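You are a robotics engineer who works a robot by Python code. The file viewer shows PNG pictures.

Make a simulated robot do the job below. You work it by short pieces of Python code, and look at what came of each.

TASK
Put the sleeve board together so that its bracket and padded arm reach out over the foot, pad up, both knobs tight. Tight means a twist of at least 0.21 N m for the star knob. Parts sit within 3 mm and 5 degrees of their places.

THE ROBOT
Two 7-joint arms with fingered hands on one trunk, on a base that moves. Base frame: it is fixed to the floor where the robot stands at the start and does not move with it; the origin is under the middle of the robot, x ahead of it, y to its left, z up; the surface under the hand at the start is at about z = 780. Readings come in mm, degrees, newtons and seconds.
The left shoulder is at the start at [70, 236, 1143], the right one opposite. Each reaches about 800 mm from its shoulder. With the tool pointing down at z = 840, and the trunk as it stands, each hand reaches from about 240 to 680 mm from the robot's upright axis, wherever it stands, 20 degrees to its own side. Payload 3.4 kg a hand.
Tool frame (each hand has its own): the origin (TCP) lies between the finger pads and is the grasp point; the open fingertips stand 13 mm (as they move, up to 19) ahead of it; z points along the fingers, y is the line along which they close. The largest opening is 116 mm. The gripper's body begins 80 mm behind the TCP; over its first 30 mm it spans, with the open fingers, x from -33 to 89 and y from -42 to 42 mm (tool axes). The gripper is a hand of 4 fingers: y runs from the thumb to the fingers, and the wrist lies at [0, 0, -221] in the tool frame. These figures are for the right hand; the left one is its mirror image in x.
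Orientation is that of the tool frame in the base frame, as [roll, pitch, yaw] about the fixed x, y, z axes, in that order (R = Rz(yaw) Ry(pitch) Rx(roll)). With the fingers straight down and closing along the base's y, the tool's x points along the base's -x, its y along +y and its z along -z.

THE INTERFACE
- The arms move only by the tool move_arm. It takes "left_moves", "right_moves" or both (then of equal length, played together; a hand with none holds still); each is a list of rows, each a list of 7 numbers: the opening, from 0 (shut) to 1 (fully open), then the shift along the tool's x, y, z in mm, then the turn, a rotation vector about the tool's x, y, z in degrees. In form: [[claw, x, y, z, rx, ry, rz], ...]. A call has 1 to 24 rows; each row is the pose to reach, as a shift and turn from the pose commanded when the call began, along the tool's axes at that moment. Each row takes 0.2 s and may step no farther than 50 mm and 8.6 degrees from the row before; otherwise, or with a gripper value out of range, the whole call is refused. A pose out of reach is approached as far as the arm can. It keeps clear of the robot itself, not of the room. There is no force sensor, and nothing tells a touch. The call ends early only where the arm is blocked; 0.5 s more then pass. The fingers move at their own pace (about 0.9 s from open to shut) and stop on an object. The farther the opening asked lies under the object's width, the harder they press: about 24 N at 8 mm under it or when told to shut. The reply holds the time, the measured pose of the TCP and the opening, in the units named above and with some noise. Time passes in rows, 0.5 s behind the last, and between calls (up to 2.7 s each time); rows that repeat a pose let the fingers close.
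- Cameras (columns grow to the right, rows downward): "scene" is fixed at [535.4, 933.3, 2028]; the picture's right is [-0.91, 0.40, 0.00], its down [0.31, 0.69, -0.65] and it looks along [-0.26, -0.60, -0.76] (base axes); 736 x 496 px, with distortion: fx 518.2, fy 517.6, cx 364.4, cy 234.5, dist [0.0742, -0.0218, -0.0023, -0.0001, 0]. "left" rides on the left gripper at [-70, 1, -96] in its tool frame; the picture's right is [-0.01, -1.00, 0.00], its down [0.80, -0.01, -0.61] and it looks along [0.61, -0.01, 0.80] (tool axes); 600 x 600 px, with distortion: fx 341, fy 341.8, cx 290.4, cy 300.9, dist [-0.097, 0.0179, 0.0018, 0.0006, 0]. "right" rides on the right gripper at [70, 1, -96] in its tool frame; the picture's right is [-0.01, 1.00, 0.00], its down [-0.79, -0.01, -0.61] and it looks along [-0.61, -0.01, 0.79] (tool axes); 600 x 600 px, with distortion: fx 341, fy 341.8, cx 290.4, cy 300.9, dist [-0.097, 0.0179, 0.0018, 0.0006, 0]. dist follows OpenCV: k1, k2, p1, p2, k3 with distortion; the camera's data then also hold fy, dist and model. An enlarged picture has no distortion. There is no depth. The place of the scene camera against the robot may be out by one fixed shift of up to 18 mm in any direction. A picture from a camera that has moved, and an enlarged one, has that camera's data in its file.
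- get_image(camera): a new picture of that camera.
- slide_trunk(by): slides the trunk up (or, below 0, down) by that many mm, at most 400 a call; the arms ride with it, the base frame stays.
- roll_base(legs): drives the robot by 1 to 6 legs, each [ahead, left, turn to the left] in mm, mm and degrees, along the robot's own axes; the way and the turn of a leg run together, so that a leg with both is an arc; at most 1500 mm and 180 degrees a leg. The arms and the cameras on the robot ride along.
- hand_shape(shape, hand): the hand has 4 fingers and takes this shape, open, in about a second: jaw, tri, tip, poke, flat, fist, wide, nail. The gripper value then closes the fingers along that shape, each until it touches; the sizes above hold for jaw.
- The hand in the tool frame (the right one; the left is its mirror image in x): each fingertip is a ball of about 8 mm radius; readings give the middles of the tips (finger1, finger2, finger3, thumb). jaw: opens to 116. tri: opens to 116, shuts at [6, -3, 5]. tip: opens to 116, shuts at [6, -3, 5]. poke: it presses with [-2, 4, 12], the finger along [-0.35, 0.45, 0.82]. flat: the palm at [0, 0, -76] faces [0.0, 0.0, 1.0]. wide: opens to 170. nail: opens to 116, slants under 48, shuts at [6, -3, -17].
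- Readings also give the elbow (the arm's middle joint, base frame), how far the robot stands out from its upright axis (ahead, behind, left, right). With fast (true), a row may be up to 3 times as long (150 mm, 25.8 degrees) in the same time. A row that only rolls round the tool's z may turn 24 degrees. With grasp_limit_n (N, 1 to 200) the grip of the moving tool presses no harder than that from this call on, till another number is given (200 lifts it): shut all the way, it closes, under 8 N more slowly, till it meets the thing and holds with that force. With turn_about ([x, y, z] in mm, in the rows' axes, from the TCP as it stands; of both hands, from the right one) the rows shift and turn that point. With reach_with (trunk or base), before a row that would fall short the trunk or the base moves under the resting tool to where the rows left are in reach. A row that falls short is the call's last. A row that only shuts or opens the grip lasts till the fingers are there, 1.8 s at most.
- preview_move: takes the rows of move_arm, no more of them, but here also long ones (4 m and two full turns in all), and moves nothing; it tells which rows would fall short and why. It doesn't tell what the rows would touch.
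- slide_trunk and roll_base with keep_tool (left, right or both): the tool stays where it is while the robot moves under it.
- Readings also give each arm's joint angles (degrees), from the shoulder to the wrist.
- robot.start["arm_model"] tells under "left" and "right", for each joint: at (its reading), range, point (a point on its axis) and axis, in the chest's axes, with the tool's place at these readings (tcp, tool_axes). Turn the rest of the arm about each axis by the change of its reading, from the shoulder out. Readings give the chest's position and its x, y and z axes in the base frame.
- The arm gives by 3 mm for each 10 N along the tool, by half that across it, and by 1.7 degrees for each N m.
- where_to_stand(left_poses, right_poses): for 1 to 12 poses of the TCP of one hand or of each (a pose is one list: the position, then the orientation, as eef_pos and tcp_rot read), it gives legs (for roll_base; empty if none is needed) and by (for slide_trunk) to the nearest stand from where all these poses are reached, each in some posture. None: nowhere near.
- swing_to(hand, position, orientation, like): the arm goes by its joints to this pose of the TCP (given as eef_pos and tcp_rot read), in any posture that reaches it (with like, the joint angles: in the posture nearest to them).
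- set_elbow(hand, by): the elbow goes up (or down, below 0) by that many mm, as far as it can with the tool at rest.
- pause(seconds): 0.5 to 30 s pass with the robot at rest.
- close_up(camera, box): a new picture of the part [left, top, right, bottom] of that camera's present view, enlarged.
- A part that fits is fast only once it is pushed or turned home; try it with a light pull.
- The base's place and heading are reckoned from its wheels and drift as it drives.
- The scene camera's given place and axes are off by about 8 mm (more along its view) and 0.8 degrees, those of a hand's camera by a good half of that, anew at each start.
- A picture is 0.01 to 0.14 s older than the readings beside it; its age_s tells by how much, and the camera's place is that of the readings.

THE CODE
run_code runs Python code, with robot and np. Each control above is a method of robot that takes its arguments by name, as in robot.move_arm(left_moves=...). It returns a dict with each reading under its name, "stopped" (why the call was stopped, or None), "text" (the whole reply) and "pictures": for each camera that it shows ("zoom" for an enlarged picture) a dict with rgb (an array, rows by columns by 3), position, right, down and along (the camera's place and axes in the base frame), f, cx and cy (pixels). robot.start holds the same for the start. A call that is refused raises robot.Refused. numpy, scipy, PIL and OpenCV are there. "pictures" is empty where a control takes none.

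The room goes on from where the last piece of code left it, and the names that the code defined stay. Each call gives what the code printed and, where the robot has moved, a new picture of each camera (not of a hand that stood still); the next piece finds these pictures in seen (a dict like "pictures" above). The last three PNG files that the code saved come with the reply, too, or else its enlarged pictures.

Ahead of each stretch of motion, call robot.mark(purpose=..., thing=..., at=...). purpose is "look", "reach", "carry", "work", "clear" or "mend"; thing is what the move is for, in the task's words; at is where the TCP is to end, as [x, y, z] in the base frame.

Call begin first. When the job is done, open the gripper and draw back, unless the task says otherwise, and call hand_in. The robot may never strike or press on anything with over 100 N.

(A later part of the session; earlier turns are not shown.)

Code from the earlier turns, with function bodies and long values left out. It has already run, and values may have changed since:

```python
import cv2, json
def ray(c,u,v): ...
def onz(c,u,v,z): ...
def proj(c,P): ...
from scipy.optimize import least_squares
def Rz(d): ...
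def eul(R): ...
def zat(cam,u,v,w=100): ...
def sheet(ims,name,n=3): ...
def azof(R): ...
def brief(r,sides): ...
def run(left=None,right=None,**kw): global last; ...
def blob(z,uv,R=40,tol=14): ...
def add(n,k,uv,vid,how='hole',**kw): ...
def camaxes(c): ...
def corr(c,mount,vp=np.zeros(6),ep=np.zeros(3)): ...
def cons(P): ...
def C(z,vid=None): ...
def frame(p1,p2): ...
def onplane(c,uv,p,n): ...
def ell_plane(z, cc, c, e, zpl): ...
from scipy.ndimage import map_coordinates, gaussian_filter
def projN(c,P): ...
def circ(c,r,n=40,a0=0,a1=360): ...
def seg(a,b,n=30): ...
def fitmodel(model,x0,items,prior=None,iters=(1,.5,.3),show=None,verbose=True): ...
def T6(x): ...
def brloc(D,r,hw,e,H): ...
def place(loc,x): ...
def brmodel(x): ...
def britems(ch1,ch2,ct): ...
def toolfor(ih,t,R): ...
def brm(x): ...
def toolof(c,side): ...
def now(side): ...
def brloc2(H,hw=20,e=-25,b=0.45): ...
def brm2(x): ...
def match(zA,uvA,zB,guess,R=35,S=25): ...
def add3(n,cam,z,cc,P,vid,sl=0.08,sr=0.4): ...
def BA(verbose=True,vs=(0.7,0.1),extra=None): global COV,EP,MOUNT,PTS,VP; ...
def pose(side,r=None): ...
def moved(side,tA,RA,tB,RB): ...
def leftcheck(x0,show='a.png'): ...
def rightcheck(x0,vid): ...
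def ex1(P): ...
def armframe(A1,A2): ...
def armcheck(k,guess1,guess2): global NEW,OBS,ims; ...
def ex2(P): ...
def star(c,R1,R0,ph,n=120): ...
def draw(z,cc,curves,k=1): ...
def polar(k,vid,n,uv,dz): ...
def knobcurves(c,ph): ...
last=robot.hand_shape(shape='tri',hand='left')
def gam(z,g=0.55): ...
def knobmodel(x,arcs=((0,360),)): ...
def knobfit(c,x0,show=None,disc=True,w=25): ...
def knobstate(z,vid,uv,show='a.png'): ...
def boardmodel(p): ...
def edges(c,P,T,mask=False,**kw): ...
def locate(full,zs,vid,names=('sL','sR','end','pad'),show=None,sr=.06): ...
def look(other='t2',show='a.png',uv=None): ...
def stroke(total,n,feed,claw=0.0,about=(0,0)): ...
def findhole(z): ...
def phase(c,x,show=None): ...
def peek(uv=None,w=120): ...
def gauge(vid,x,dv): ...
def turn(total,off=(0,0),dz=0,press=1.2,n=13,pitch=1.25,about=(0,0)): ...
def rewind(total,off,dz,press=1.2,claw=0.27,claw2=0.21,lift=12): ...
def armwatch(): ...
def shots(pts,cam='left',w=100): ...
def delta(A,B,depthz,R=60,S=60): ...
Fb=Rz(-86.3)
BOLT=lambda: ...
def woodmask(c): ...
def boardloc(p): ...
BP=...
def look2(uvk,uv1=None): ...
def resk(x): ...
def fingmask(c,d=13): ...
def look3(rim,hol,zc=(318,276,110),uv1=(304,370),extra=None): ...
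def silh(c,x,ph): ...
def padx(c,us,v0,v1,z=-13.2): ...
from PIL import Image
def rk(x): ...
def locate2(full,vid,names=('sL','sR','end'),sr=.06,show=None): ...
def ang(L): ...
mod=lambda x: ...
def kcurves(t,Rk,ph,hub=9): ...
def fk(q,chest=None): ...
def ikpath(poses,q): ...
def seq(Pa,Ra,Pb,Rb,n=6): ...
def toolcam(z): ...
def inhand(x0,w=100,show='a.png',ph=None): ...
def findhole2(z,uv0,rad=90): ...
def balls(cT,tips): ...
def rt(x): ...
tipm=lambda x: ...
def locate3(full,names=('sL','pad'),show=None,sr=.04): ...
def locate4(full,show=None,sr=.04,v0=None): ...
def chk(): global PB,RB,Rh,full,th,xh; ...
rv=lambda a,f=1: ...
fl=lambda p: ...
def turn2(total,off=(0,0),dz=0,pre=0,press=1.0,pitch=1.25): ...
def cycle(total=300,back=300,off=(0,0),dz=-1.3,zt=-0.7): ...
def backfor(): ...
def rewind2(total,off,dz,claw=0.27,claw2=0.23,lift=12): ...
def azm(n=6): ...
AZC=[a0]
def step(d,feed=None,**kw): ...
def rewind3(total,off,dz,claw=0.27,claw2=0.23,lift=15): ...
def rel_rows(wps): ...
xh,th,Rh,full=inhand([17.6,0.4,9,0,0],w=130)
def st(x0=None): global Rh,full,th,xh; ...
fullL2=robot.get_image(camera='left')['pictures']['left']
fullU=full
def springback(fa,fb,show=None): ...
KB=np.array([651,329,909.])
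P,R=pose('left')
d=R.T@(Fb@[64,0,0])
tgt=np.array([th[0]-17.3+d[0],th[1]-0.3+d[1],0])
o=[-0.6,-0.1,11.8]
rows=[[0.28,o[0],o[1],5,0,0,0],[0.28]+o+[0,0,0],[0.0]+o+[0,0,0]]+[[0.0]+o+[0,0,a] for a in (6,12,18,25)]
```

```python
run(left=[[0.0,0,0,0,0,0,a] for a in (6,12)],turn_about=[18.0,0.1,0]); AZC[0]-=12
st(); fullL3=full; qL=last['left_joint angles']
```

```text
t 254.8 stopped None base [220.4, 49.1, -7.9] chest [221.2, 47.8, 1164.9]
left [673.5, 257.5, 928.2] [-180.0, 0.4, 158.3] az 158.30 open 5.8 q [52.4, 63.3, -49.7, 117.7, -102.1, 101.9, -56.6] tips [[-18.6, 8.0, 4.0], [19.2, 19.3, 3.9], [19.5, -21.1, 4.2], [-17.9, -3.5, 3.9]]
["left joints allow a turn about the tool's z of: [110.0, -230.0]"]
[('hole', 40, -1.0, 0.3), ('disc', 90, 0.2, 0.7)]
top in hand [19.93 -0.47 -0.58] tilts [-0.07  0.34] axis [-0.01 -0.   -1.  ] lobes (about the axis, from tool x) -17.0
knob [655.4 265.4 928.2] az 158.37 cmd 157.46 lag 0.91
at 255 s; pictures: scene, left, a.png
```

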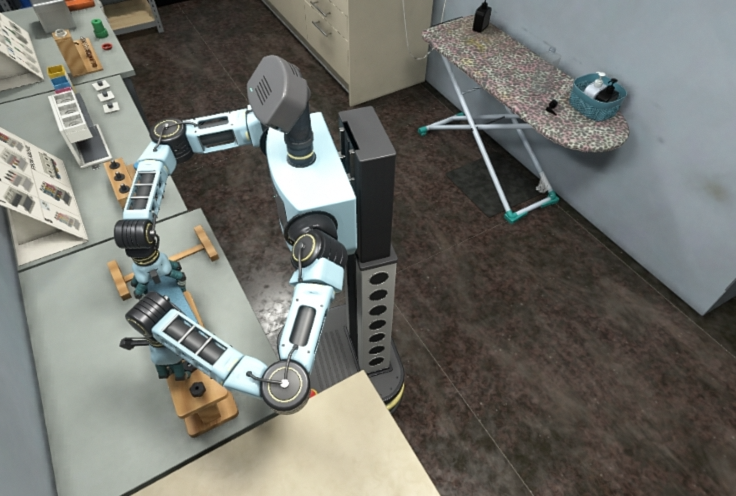

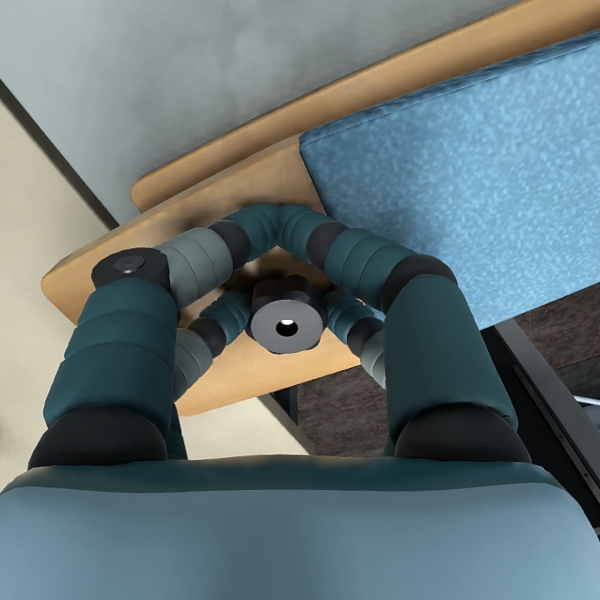

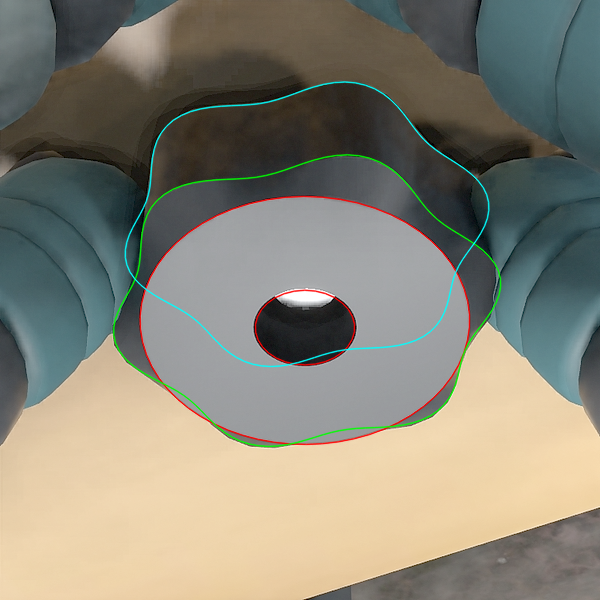

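```python
fullL3=robot.get_image(camera='left')['pictures']['left']; fullL3['cam']='left'
robot.mark(purpose='clear',thing='first star knob',at=[673.5,257.5,955.0])
run(left=[[0.0,0,0,0,0,0,0],[0.0,0,0,0,0,0,0]],grasp_limit_n=1)
st(); fullU3=full; print(np.array(last['left_joint angles'])-qL)
_=springback(fullL3,fullU3)
```

```text
t 255.8 stopped None base [220.3, 49.1, -7.9] chest [221.9, 47.6, 1165.5]
left [671.0, 258.0, 927.5] [180.0, 0.3, 157.8] az 157.80 open 7.5 q [52.4, 63.3, -49.7, 117.7, -102.0, 101.9, -57.1] tips [[-19.0, 8.0, 4.2], [19.0, 20.7, 3.4], [18.9, -24.6, 4.8], [-17.9, -4.4, 3.9]]
["left joints allow a turn about the tool's z of: [110.0, -230.0]"]
[('hole', 40, -1.1, 0.3), ('disc', 90, 0.1, 0.7)]
top in hand [18.71 -1.08 -0.28] tilts [-0.12  0.3 ] axis [-0.01 -0.   -1.  ] lobes (about the axis, from tool x) -17.0
knob [654.5 264.6 928.5] az 158.00 cmd 157.46 lag 0.54
[ 0.   0.   0.   0.   0.1  0.  -0.5]
turn 0.55 deg, shift [1.07, 0.43, -0.33] -> 0.32 N m 15364
at 257 s; pictures: scene, a.png
```

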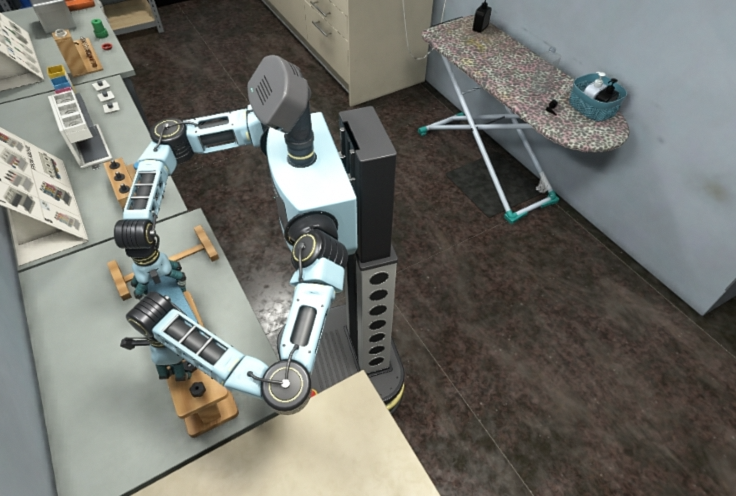

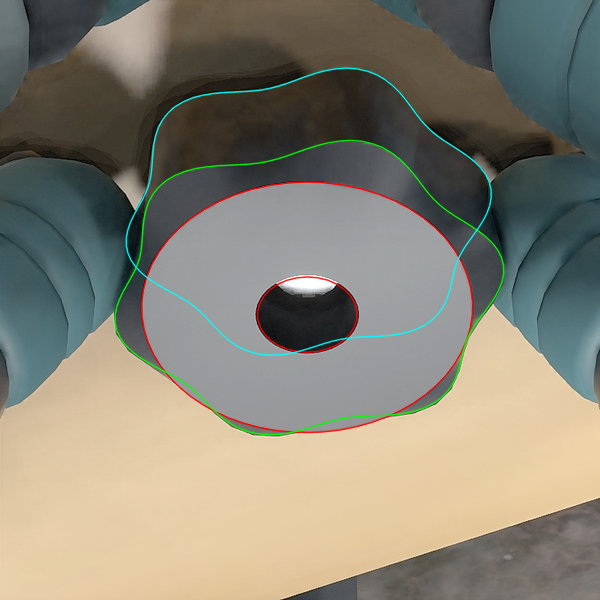

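```python
robot.mark(purpose='clear',thing='sleeve board',at=[640.0,272.0,1060.0])
L=[[0.0,0,0,-9,0,0,0],[0.3,0,0,-22,0,0,0],[0.4,0,0,-50,0,0,-4],[0.5,10,0,-88,0,0,-11],[0.6,22,0,-118,0,0,-18],[0.6,32,0,-135,0,0,-25]]
Rr=[[0.8,0,0,0,0,0,0],[0.8,0,0,-2,0,0,0],[0.8,0,0,-30,0,0,0],[0.8,0,0,-72,0,0,0],[0.8,0,12,-115,0,0,0],[0.8,0,30,-150,0,0,0]]
run(left=L,right=Rr)
s=zat('scene',190,335,240); Image.fromarray(s['rgb']).save('a.png')
```

```text
t 258.4 stopped None base [220.3, 49.1, -8.0] chest [221.3, 47.5, 1167.2]
left [640.8, 270.4, 1064.0] [180.0, 0.1, -177.1] az -177.10 open 70.1 q [73.2, 66.2, -47.9, 120.0, -82.5, 116.3, -26.4] tips [[-19.9, 43.0, 4.8], [19.1, 42.0, 4.8], [18.8, -41.7, 4.7], [-18.5, -42.0, 5.1]]
right [641.9, 11.3, 1059.0] [-179.7, 0.1, -84.9] az -84.90 open 94.8 q [100.0, 12.1, -80.9, 89.7, -80.5, 100.8, 66.3] tips [[18.7, 54.9, 5.1], [-19.0, 54.7, 5.0], [-18.6, -54.8, 5.4], [17.6, -54.6, 4.9]]
["left joints allow a turn about the tool's z of: [140.0, -200.0]", "right joints allow a turn about the tool's z of: [110.0, -230.0]"]
at 258 s; pictures: scene, right, left, a.png
```

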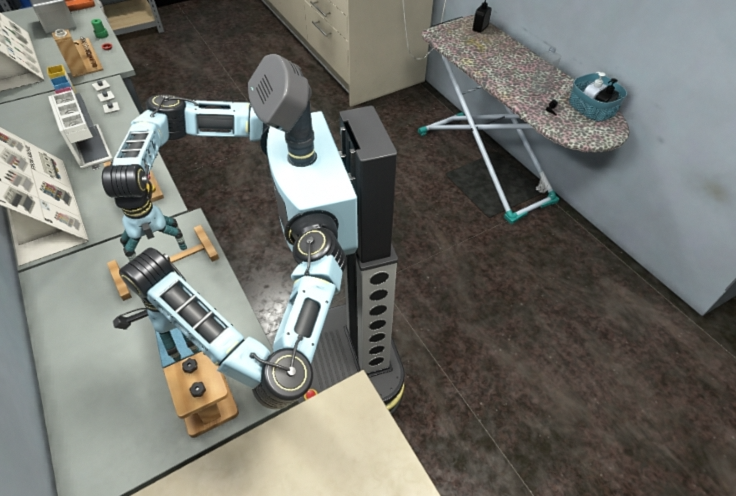

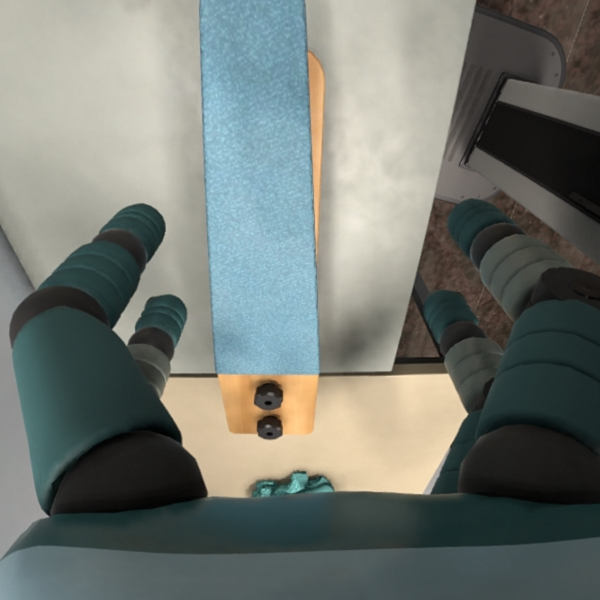

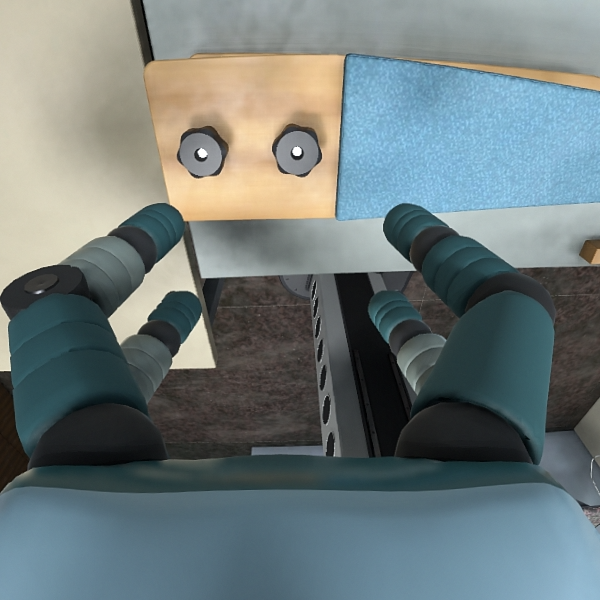

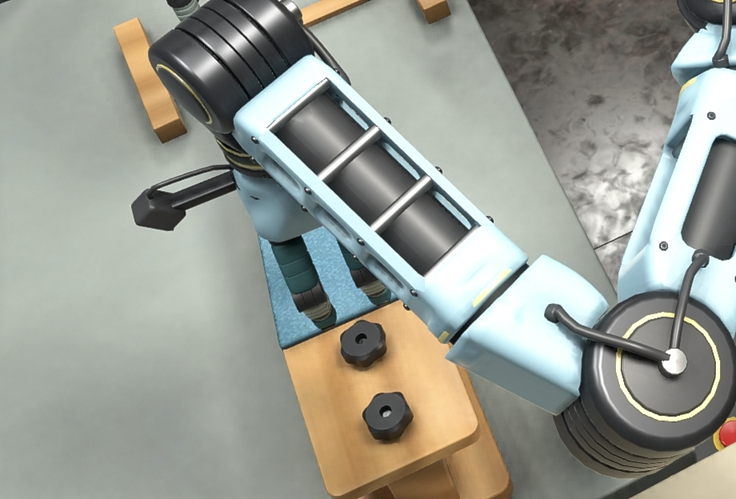

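```python
print([round(float(v),4) for v in BP])
fl_=robot.get_image(camera='left')['pictures']['left']; fl_['cam']='left'
fr_=robot.get_image(camera='right')['pictures']['right']; fr_['cam']='right'
zl=zat('left',250,150,230); zr=zat('right',268,400,130)
sheet([gam(zl,.8),gam(zr,.8)],'a.png',2)
s0=robot.start['pictures']['scene']['rgb']; s1=robot.get_image(camera='scene')['pictures']['scene']['rgb']
Image.fromarray(np.vstack([s0,s1])).save('b.png')
s=zat('scene',205,405,90); Image.fromarray(gam(s,.7)).save('c.png')
```

```text
[55.3232, -56.3298, -35.6912, 95.0, 0.0021]
at 258 s; pictures: a.png, b.png, c.png
```

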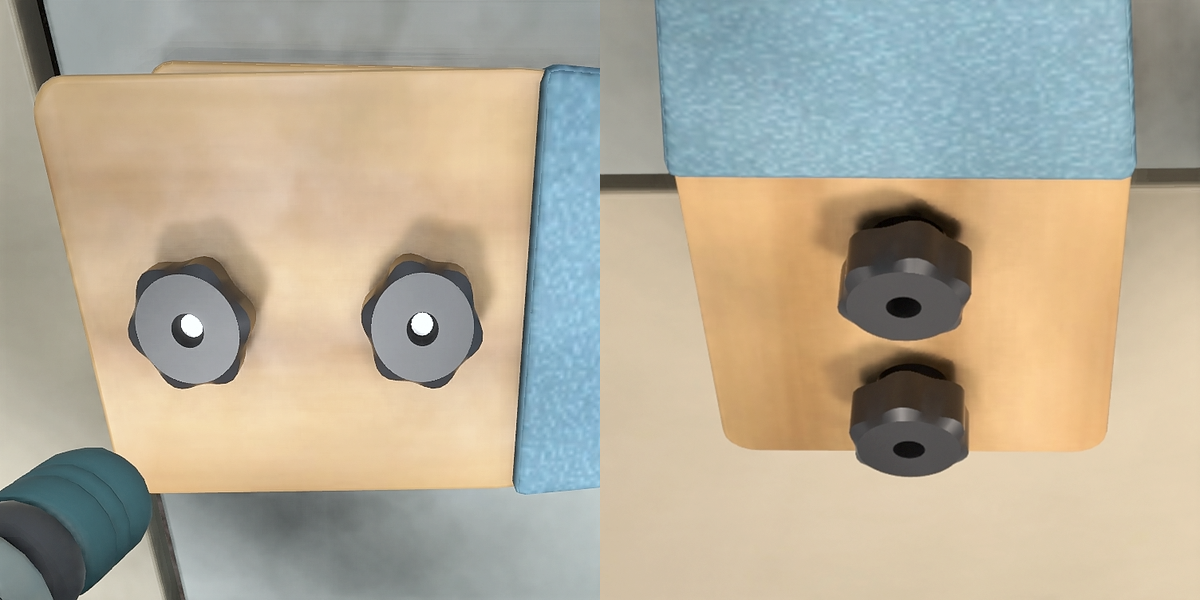

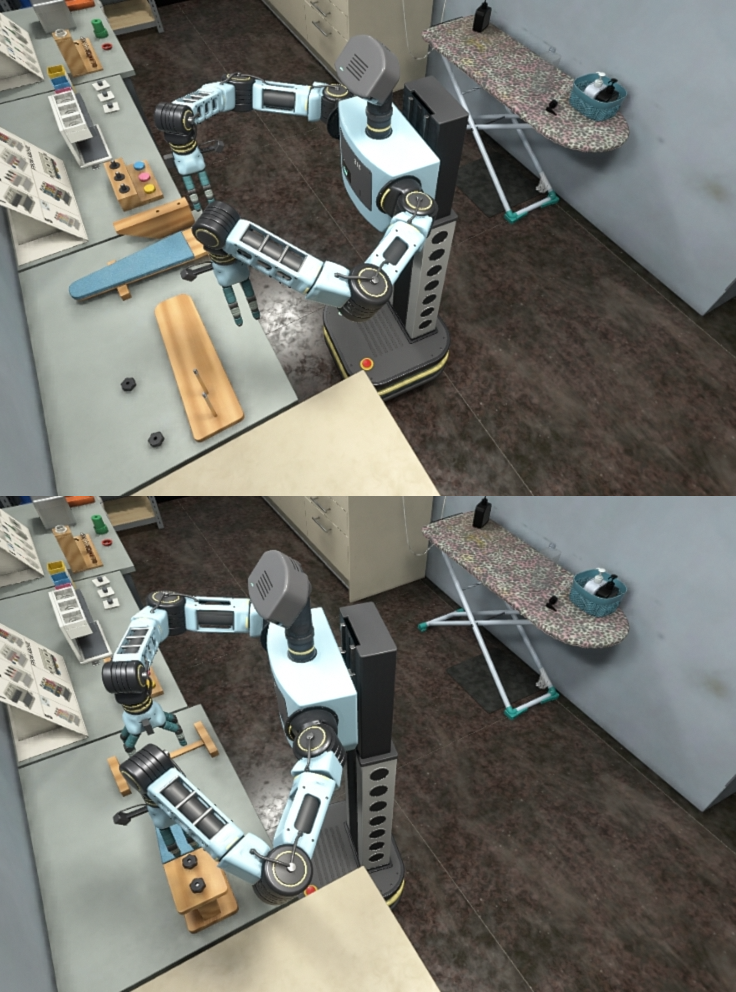

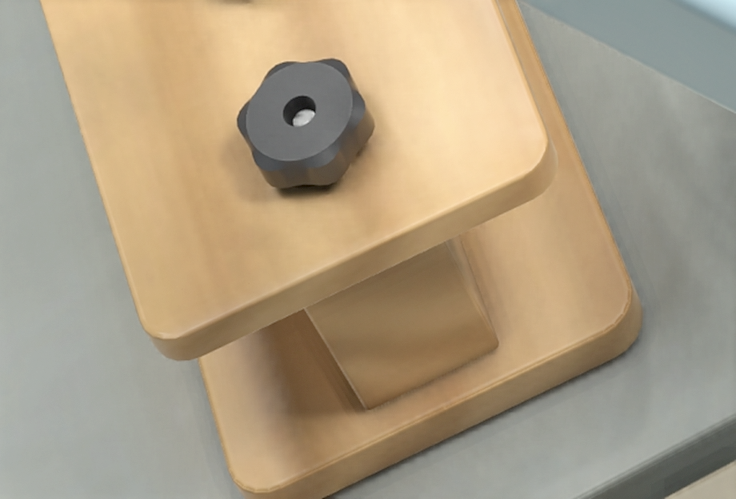

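```python
cl=C(zl)
ks=[knobfit(cl,np.r_[onz(cl,*uv,928.6),0,0],None,w=8) for uv in ((188,330),(424,330))]
with np.printoptions(precision=2): print(ks)
k2,k1=[onz(cl,*proj(cl,k[:3]),928.6) for k in ks]; d=k1-k2; azb=np.degrees(np.arctan2(d[1],d[0])); print('bolts',k2,k1,np.linalg.norm(d),azb)
F=Rz(azb); loc=lambda p:F.T@(p-k2)
def edgefit(c,a,b,z,w=6):
    A,B=onz(c,*a,z),onz(c,*b,z); Ps,T=seg(A,B,40); I,E,N=edges(c,Ps,T,w=w,ming=1.0)
    Q=np.array([loc(onz(c,*e,z)) for e in E]); p=np.polyfit(Q[:,0],Q[:,1],1); r=Q[:,1]-np.polyval(p,Q[:,0]); ok=np.abs(r)<max(2*r.std(),.05); p=np.polyfit(Q[ok,0],Q[ok,1],1)
    return p,Q
for nm,a,b in (('far',(170,492),(505,486)),('near',(70,76),(140,74))):
    p,Q=edgefit(cl,a,b,908.8 if nm=='far' else 895.0); print(nm,'angle %.2f'%np.degrees(np.arctan(p[0])),'offset',np.round(np.polyval(p,Q[:,0].mean()),2))
# right camera: pad edges and the knobs in one picture
cr=C(fr_); czr=C(zr)
r2,r1=onz(czr,308,450,928.6),onz(czr,303,307,928.6); print(r2,r1)
g=fr_['rgb'].astype(float); blue=(g[...,2]-g[...,0])
for v in (5,60,120,200,280,360):
    row=blue[v,180:340]; m=np.nonzero(row>25)[0]; a,b=onz(cr,180+m[0]-.5,v,914),onz(cr,180+m[-1]+.5,v,914); mid=(a+b)/2
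    print(v,'mid',np.round(mid[:2],1),'width %.1f'%np.linalg.norm(a-b),'off bolt line',np.round(F.T@(mid-(r1+r2)/2),1)[:2])
for uv in ((324,85),(322,150),(318,230)): print('foot edge',np.round(F.T@(onz(cr,*uv,798)-(r1+r2)/2),1)[:2])
```

```text
[('hole', 48, -0.0, 1.8), ('disc', 44, 0.1, 1.3)]
[('hole', 48, -0.0, 0.1), ('disc', 1, 0.2, 0.0)]
[array([642.23, 338.51, 880.88,  16.73, -47.4 ]), array([629.5 , 261.44, 809.7 ,   0.25,  -1.66])]
bolts [653.8 327.5 928.6] [656.9 265.6 928.6] 61.99188864615483 -87.19988461818487
far angle 0.96 offset -56.38
near angle 0.73 offset 53.9
[651.1 327.3 928.6] [654.6 263.4 928.6]
5 mid [676.9 -74.7] width 57.7 off bolt line [370.8   5.9]
60 mid [675.4 -47.6] width 62.3 off bolt line [343.6   5.8]
120 mid [673.2 -13.9] width 68.1 off bolt line [309.9   5.2]
200 mid [669.6  40.1] width 78.0 off bolt line [255.8   4.3]
280 mid [665.2 110.6] width 90.1 off bolt line [185.2   3.3]
360 mid [658.7 210.2] width 107.4 off bolt line [85.4  1.7]
foot edge [321.7 -48. ]
foot edge [263.7 -50.5]
foot edge [175.5 -52.7]
at 258 s; pictures: none, as the robot has not moved
```

```python
z2=zat('left',203,155,100); z1=zat('left',297,153,100); K=[]
for zq,nm in ((z2,'a.png'),(z1,'b.png')):
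    cq=C(zq); cg=dict(cq,rgb=gam(cq,.7)); x0=onz(cq,*proj(cq,onz(cl,*((188,330) if zq is z2 else (424,330)),928.6)),928.6)
    m=lambda x:{'d':circ(x[:3],14.1,90),'h':circ(x[:3],4.37,40)}
    x=fitmodel(m,x0,[(cg,'d',dict(w=10,ch=[.33]*3,ming=.5))],prior=lambda x:np.array([(x[2]-928.6)/0.5]),iters=(1,.6,.4),show=nm); K.append(onz(cq,*proj(cq,x),928.6)); print(np.round(x,2).tolist())
k2,k1=K; d=k1-k2; azb=np.degrees(np.arctan2(d[1],d[0])); print('bolts',np.linalg.norm(d),azb); F=Rz(azb)
for nm,a,b,zz in (('far',(170,492),(505,486),908.8),):
    p,Q=edgefit(cl,a,b,zz); print(nm,'angle %.2f'%np.degrees(np.arctan(p[0])),'offset',np.round(np.polyval(p,32),2))
cf=C(fl_); g=fl_['rgb'].astype(float); blue=g[...,2]-g[...,0]
for u in (360,380,520,560,590):
    col=blue[40:230,u]; m=np.nonzero(col>35)[0]; a,b=onz(cf,u,40+m[0]-.5,913),onz(cf,u,40+m[-1]+.5,913); print(u,np.round(loc(a)[:2],1),np.round(loc(b)[:2],1))
```

```text
[('d', 90, 0.1, 0.9)]
[651.35, 329.71, 926.55]
[('d', 90, 0.1, 0.8)]
[654.98, 265.29, 926.5]
bolts 63.95872508893117 -86.7646026063896
far angle 0.53 offset -54.83
360 [102.6  56.6] [113.8 -53.8]
380 [115.2  55.8] [129.5 -52. ]
520 [209.2  48. ] [241.9 -41.5]
560 [238.6  45.6] [275.5 -37.9]
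590 [261.4  43.9] [301.4 -35.2]
at 258 s; pictures: a.png, b.png
```

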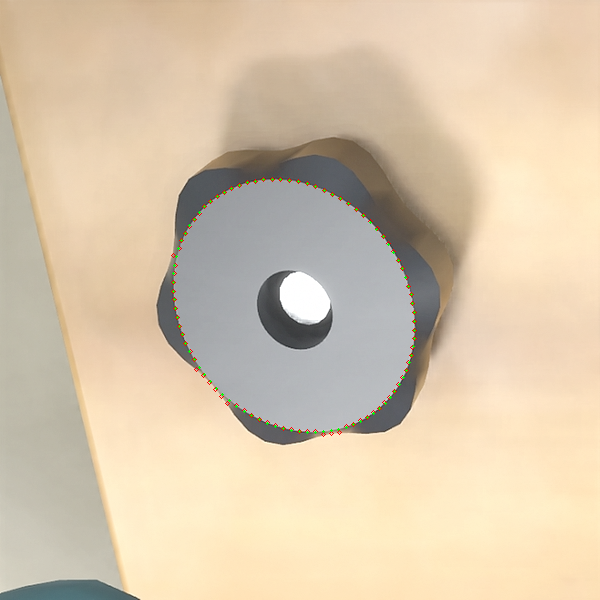

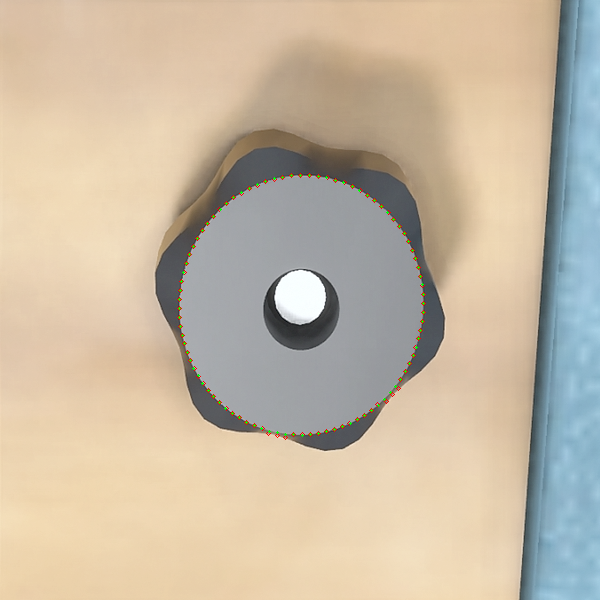

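Request:
hand_in()

```text
Handed in.
```

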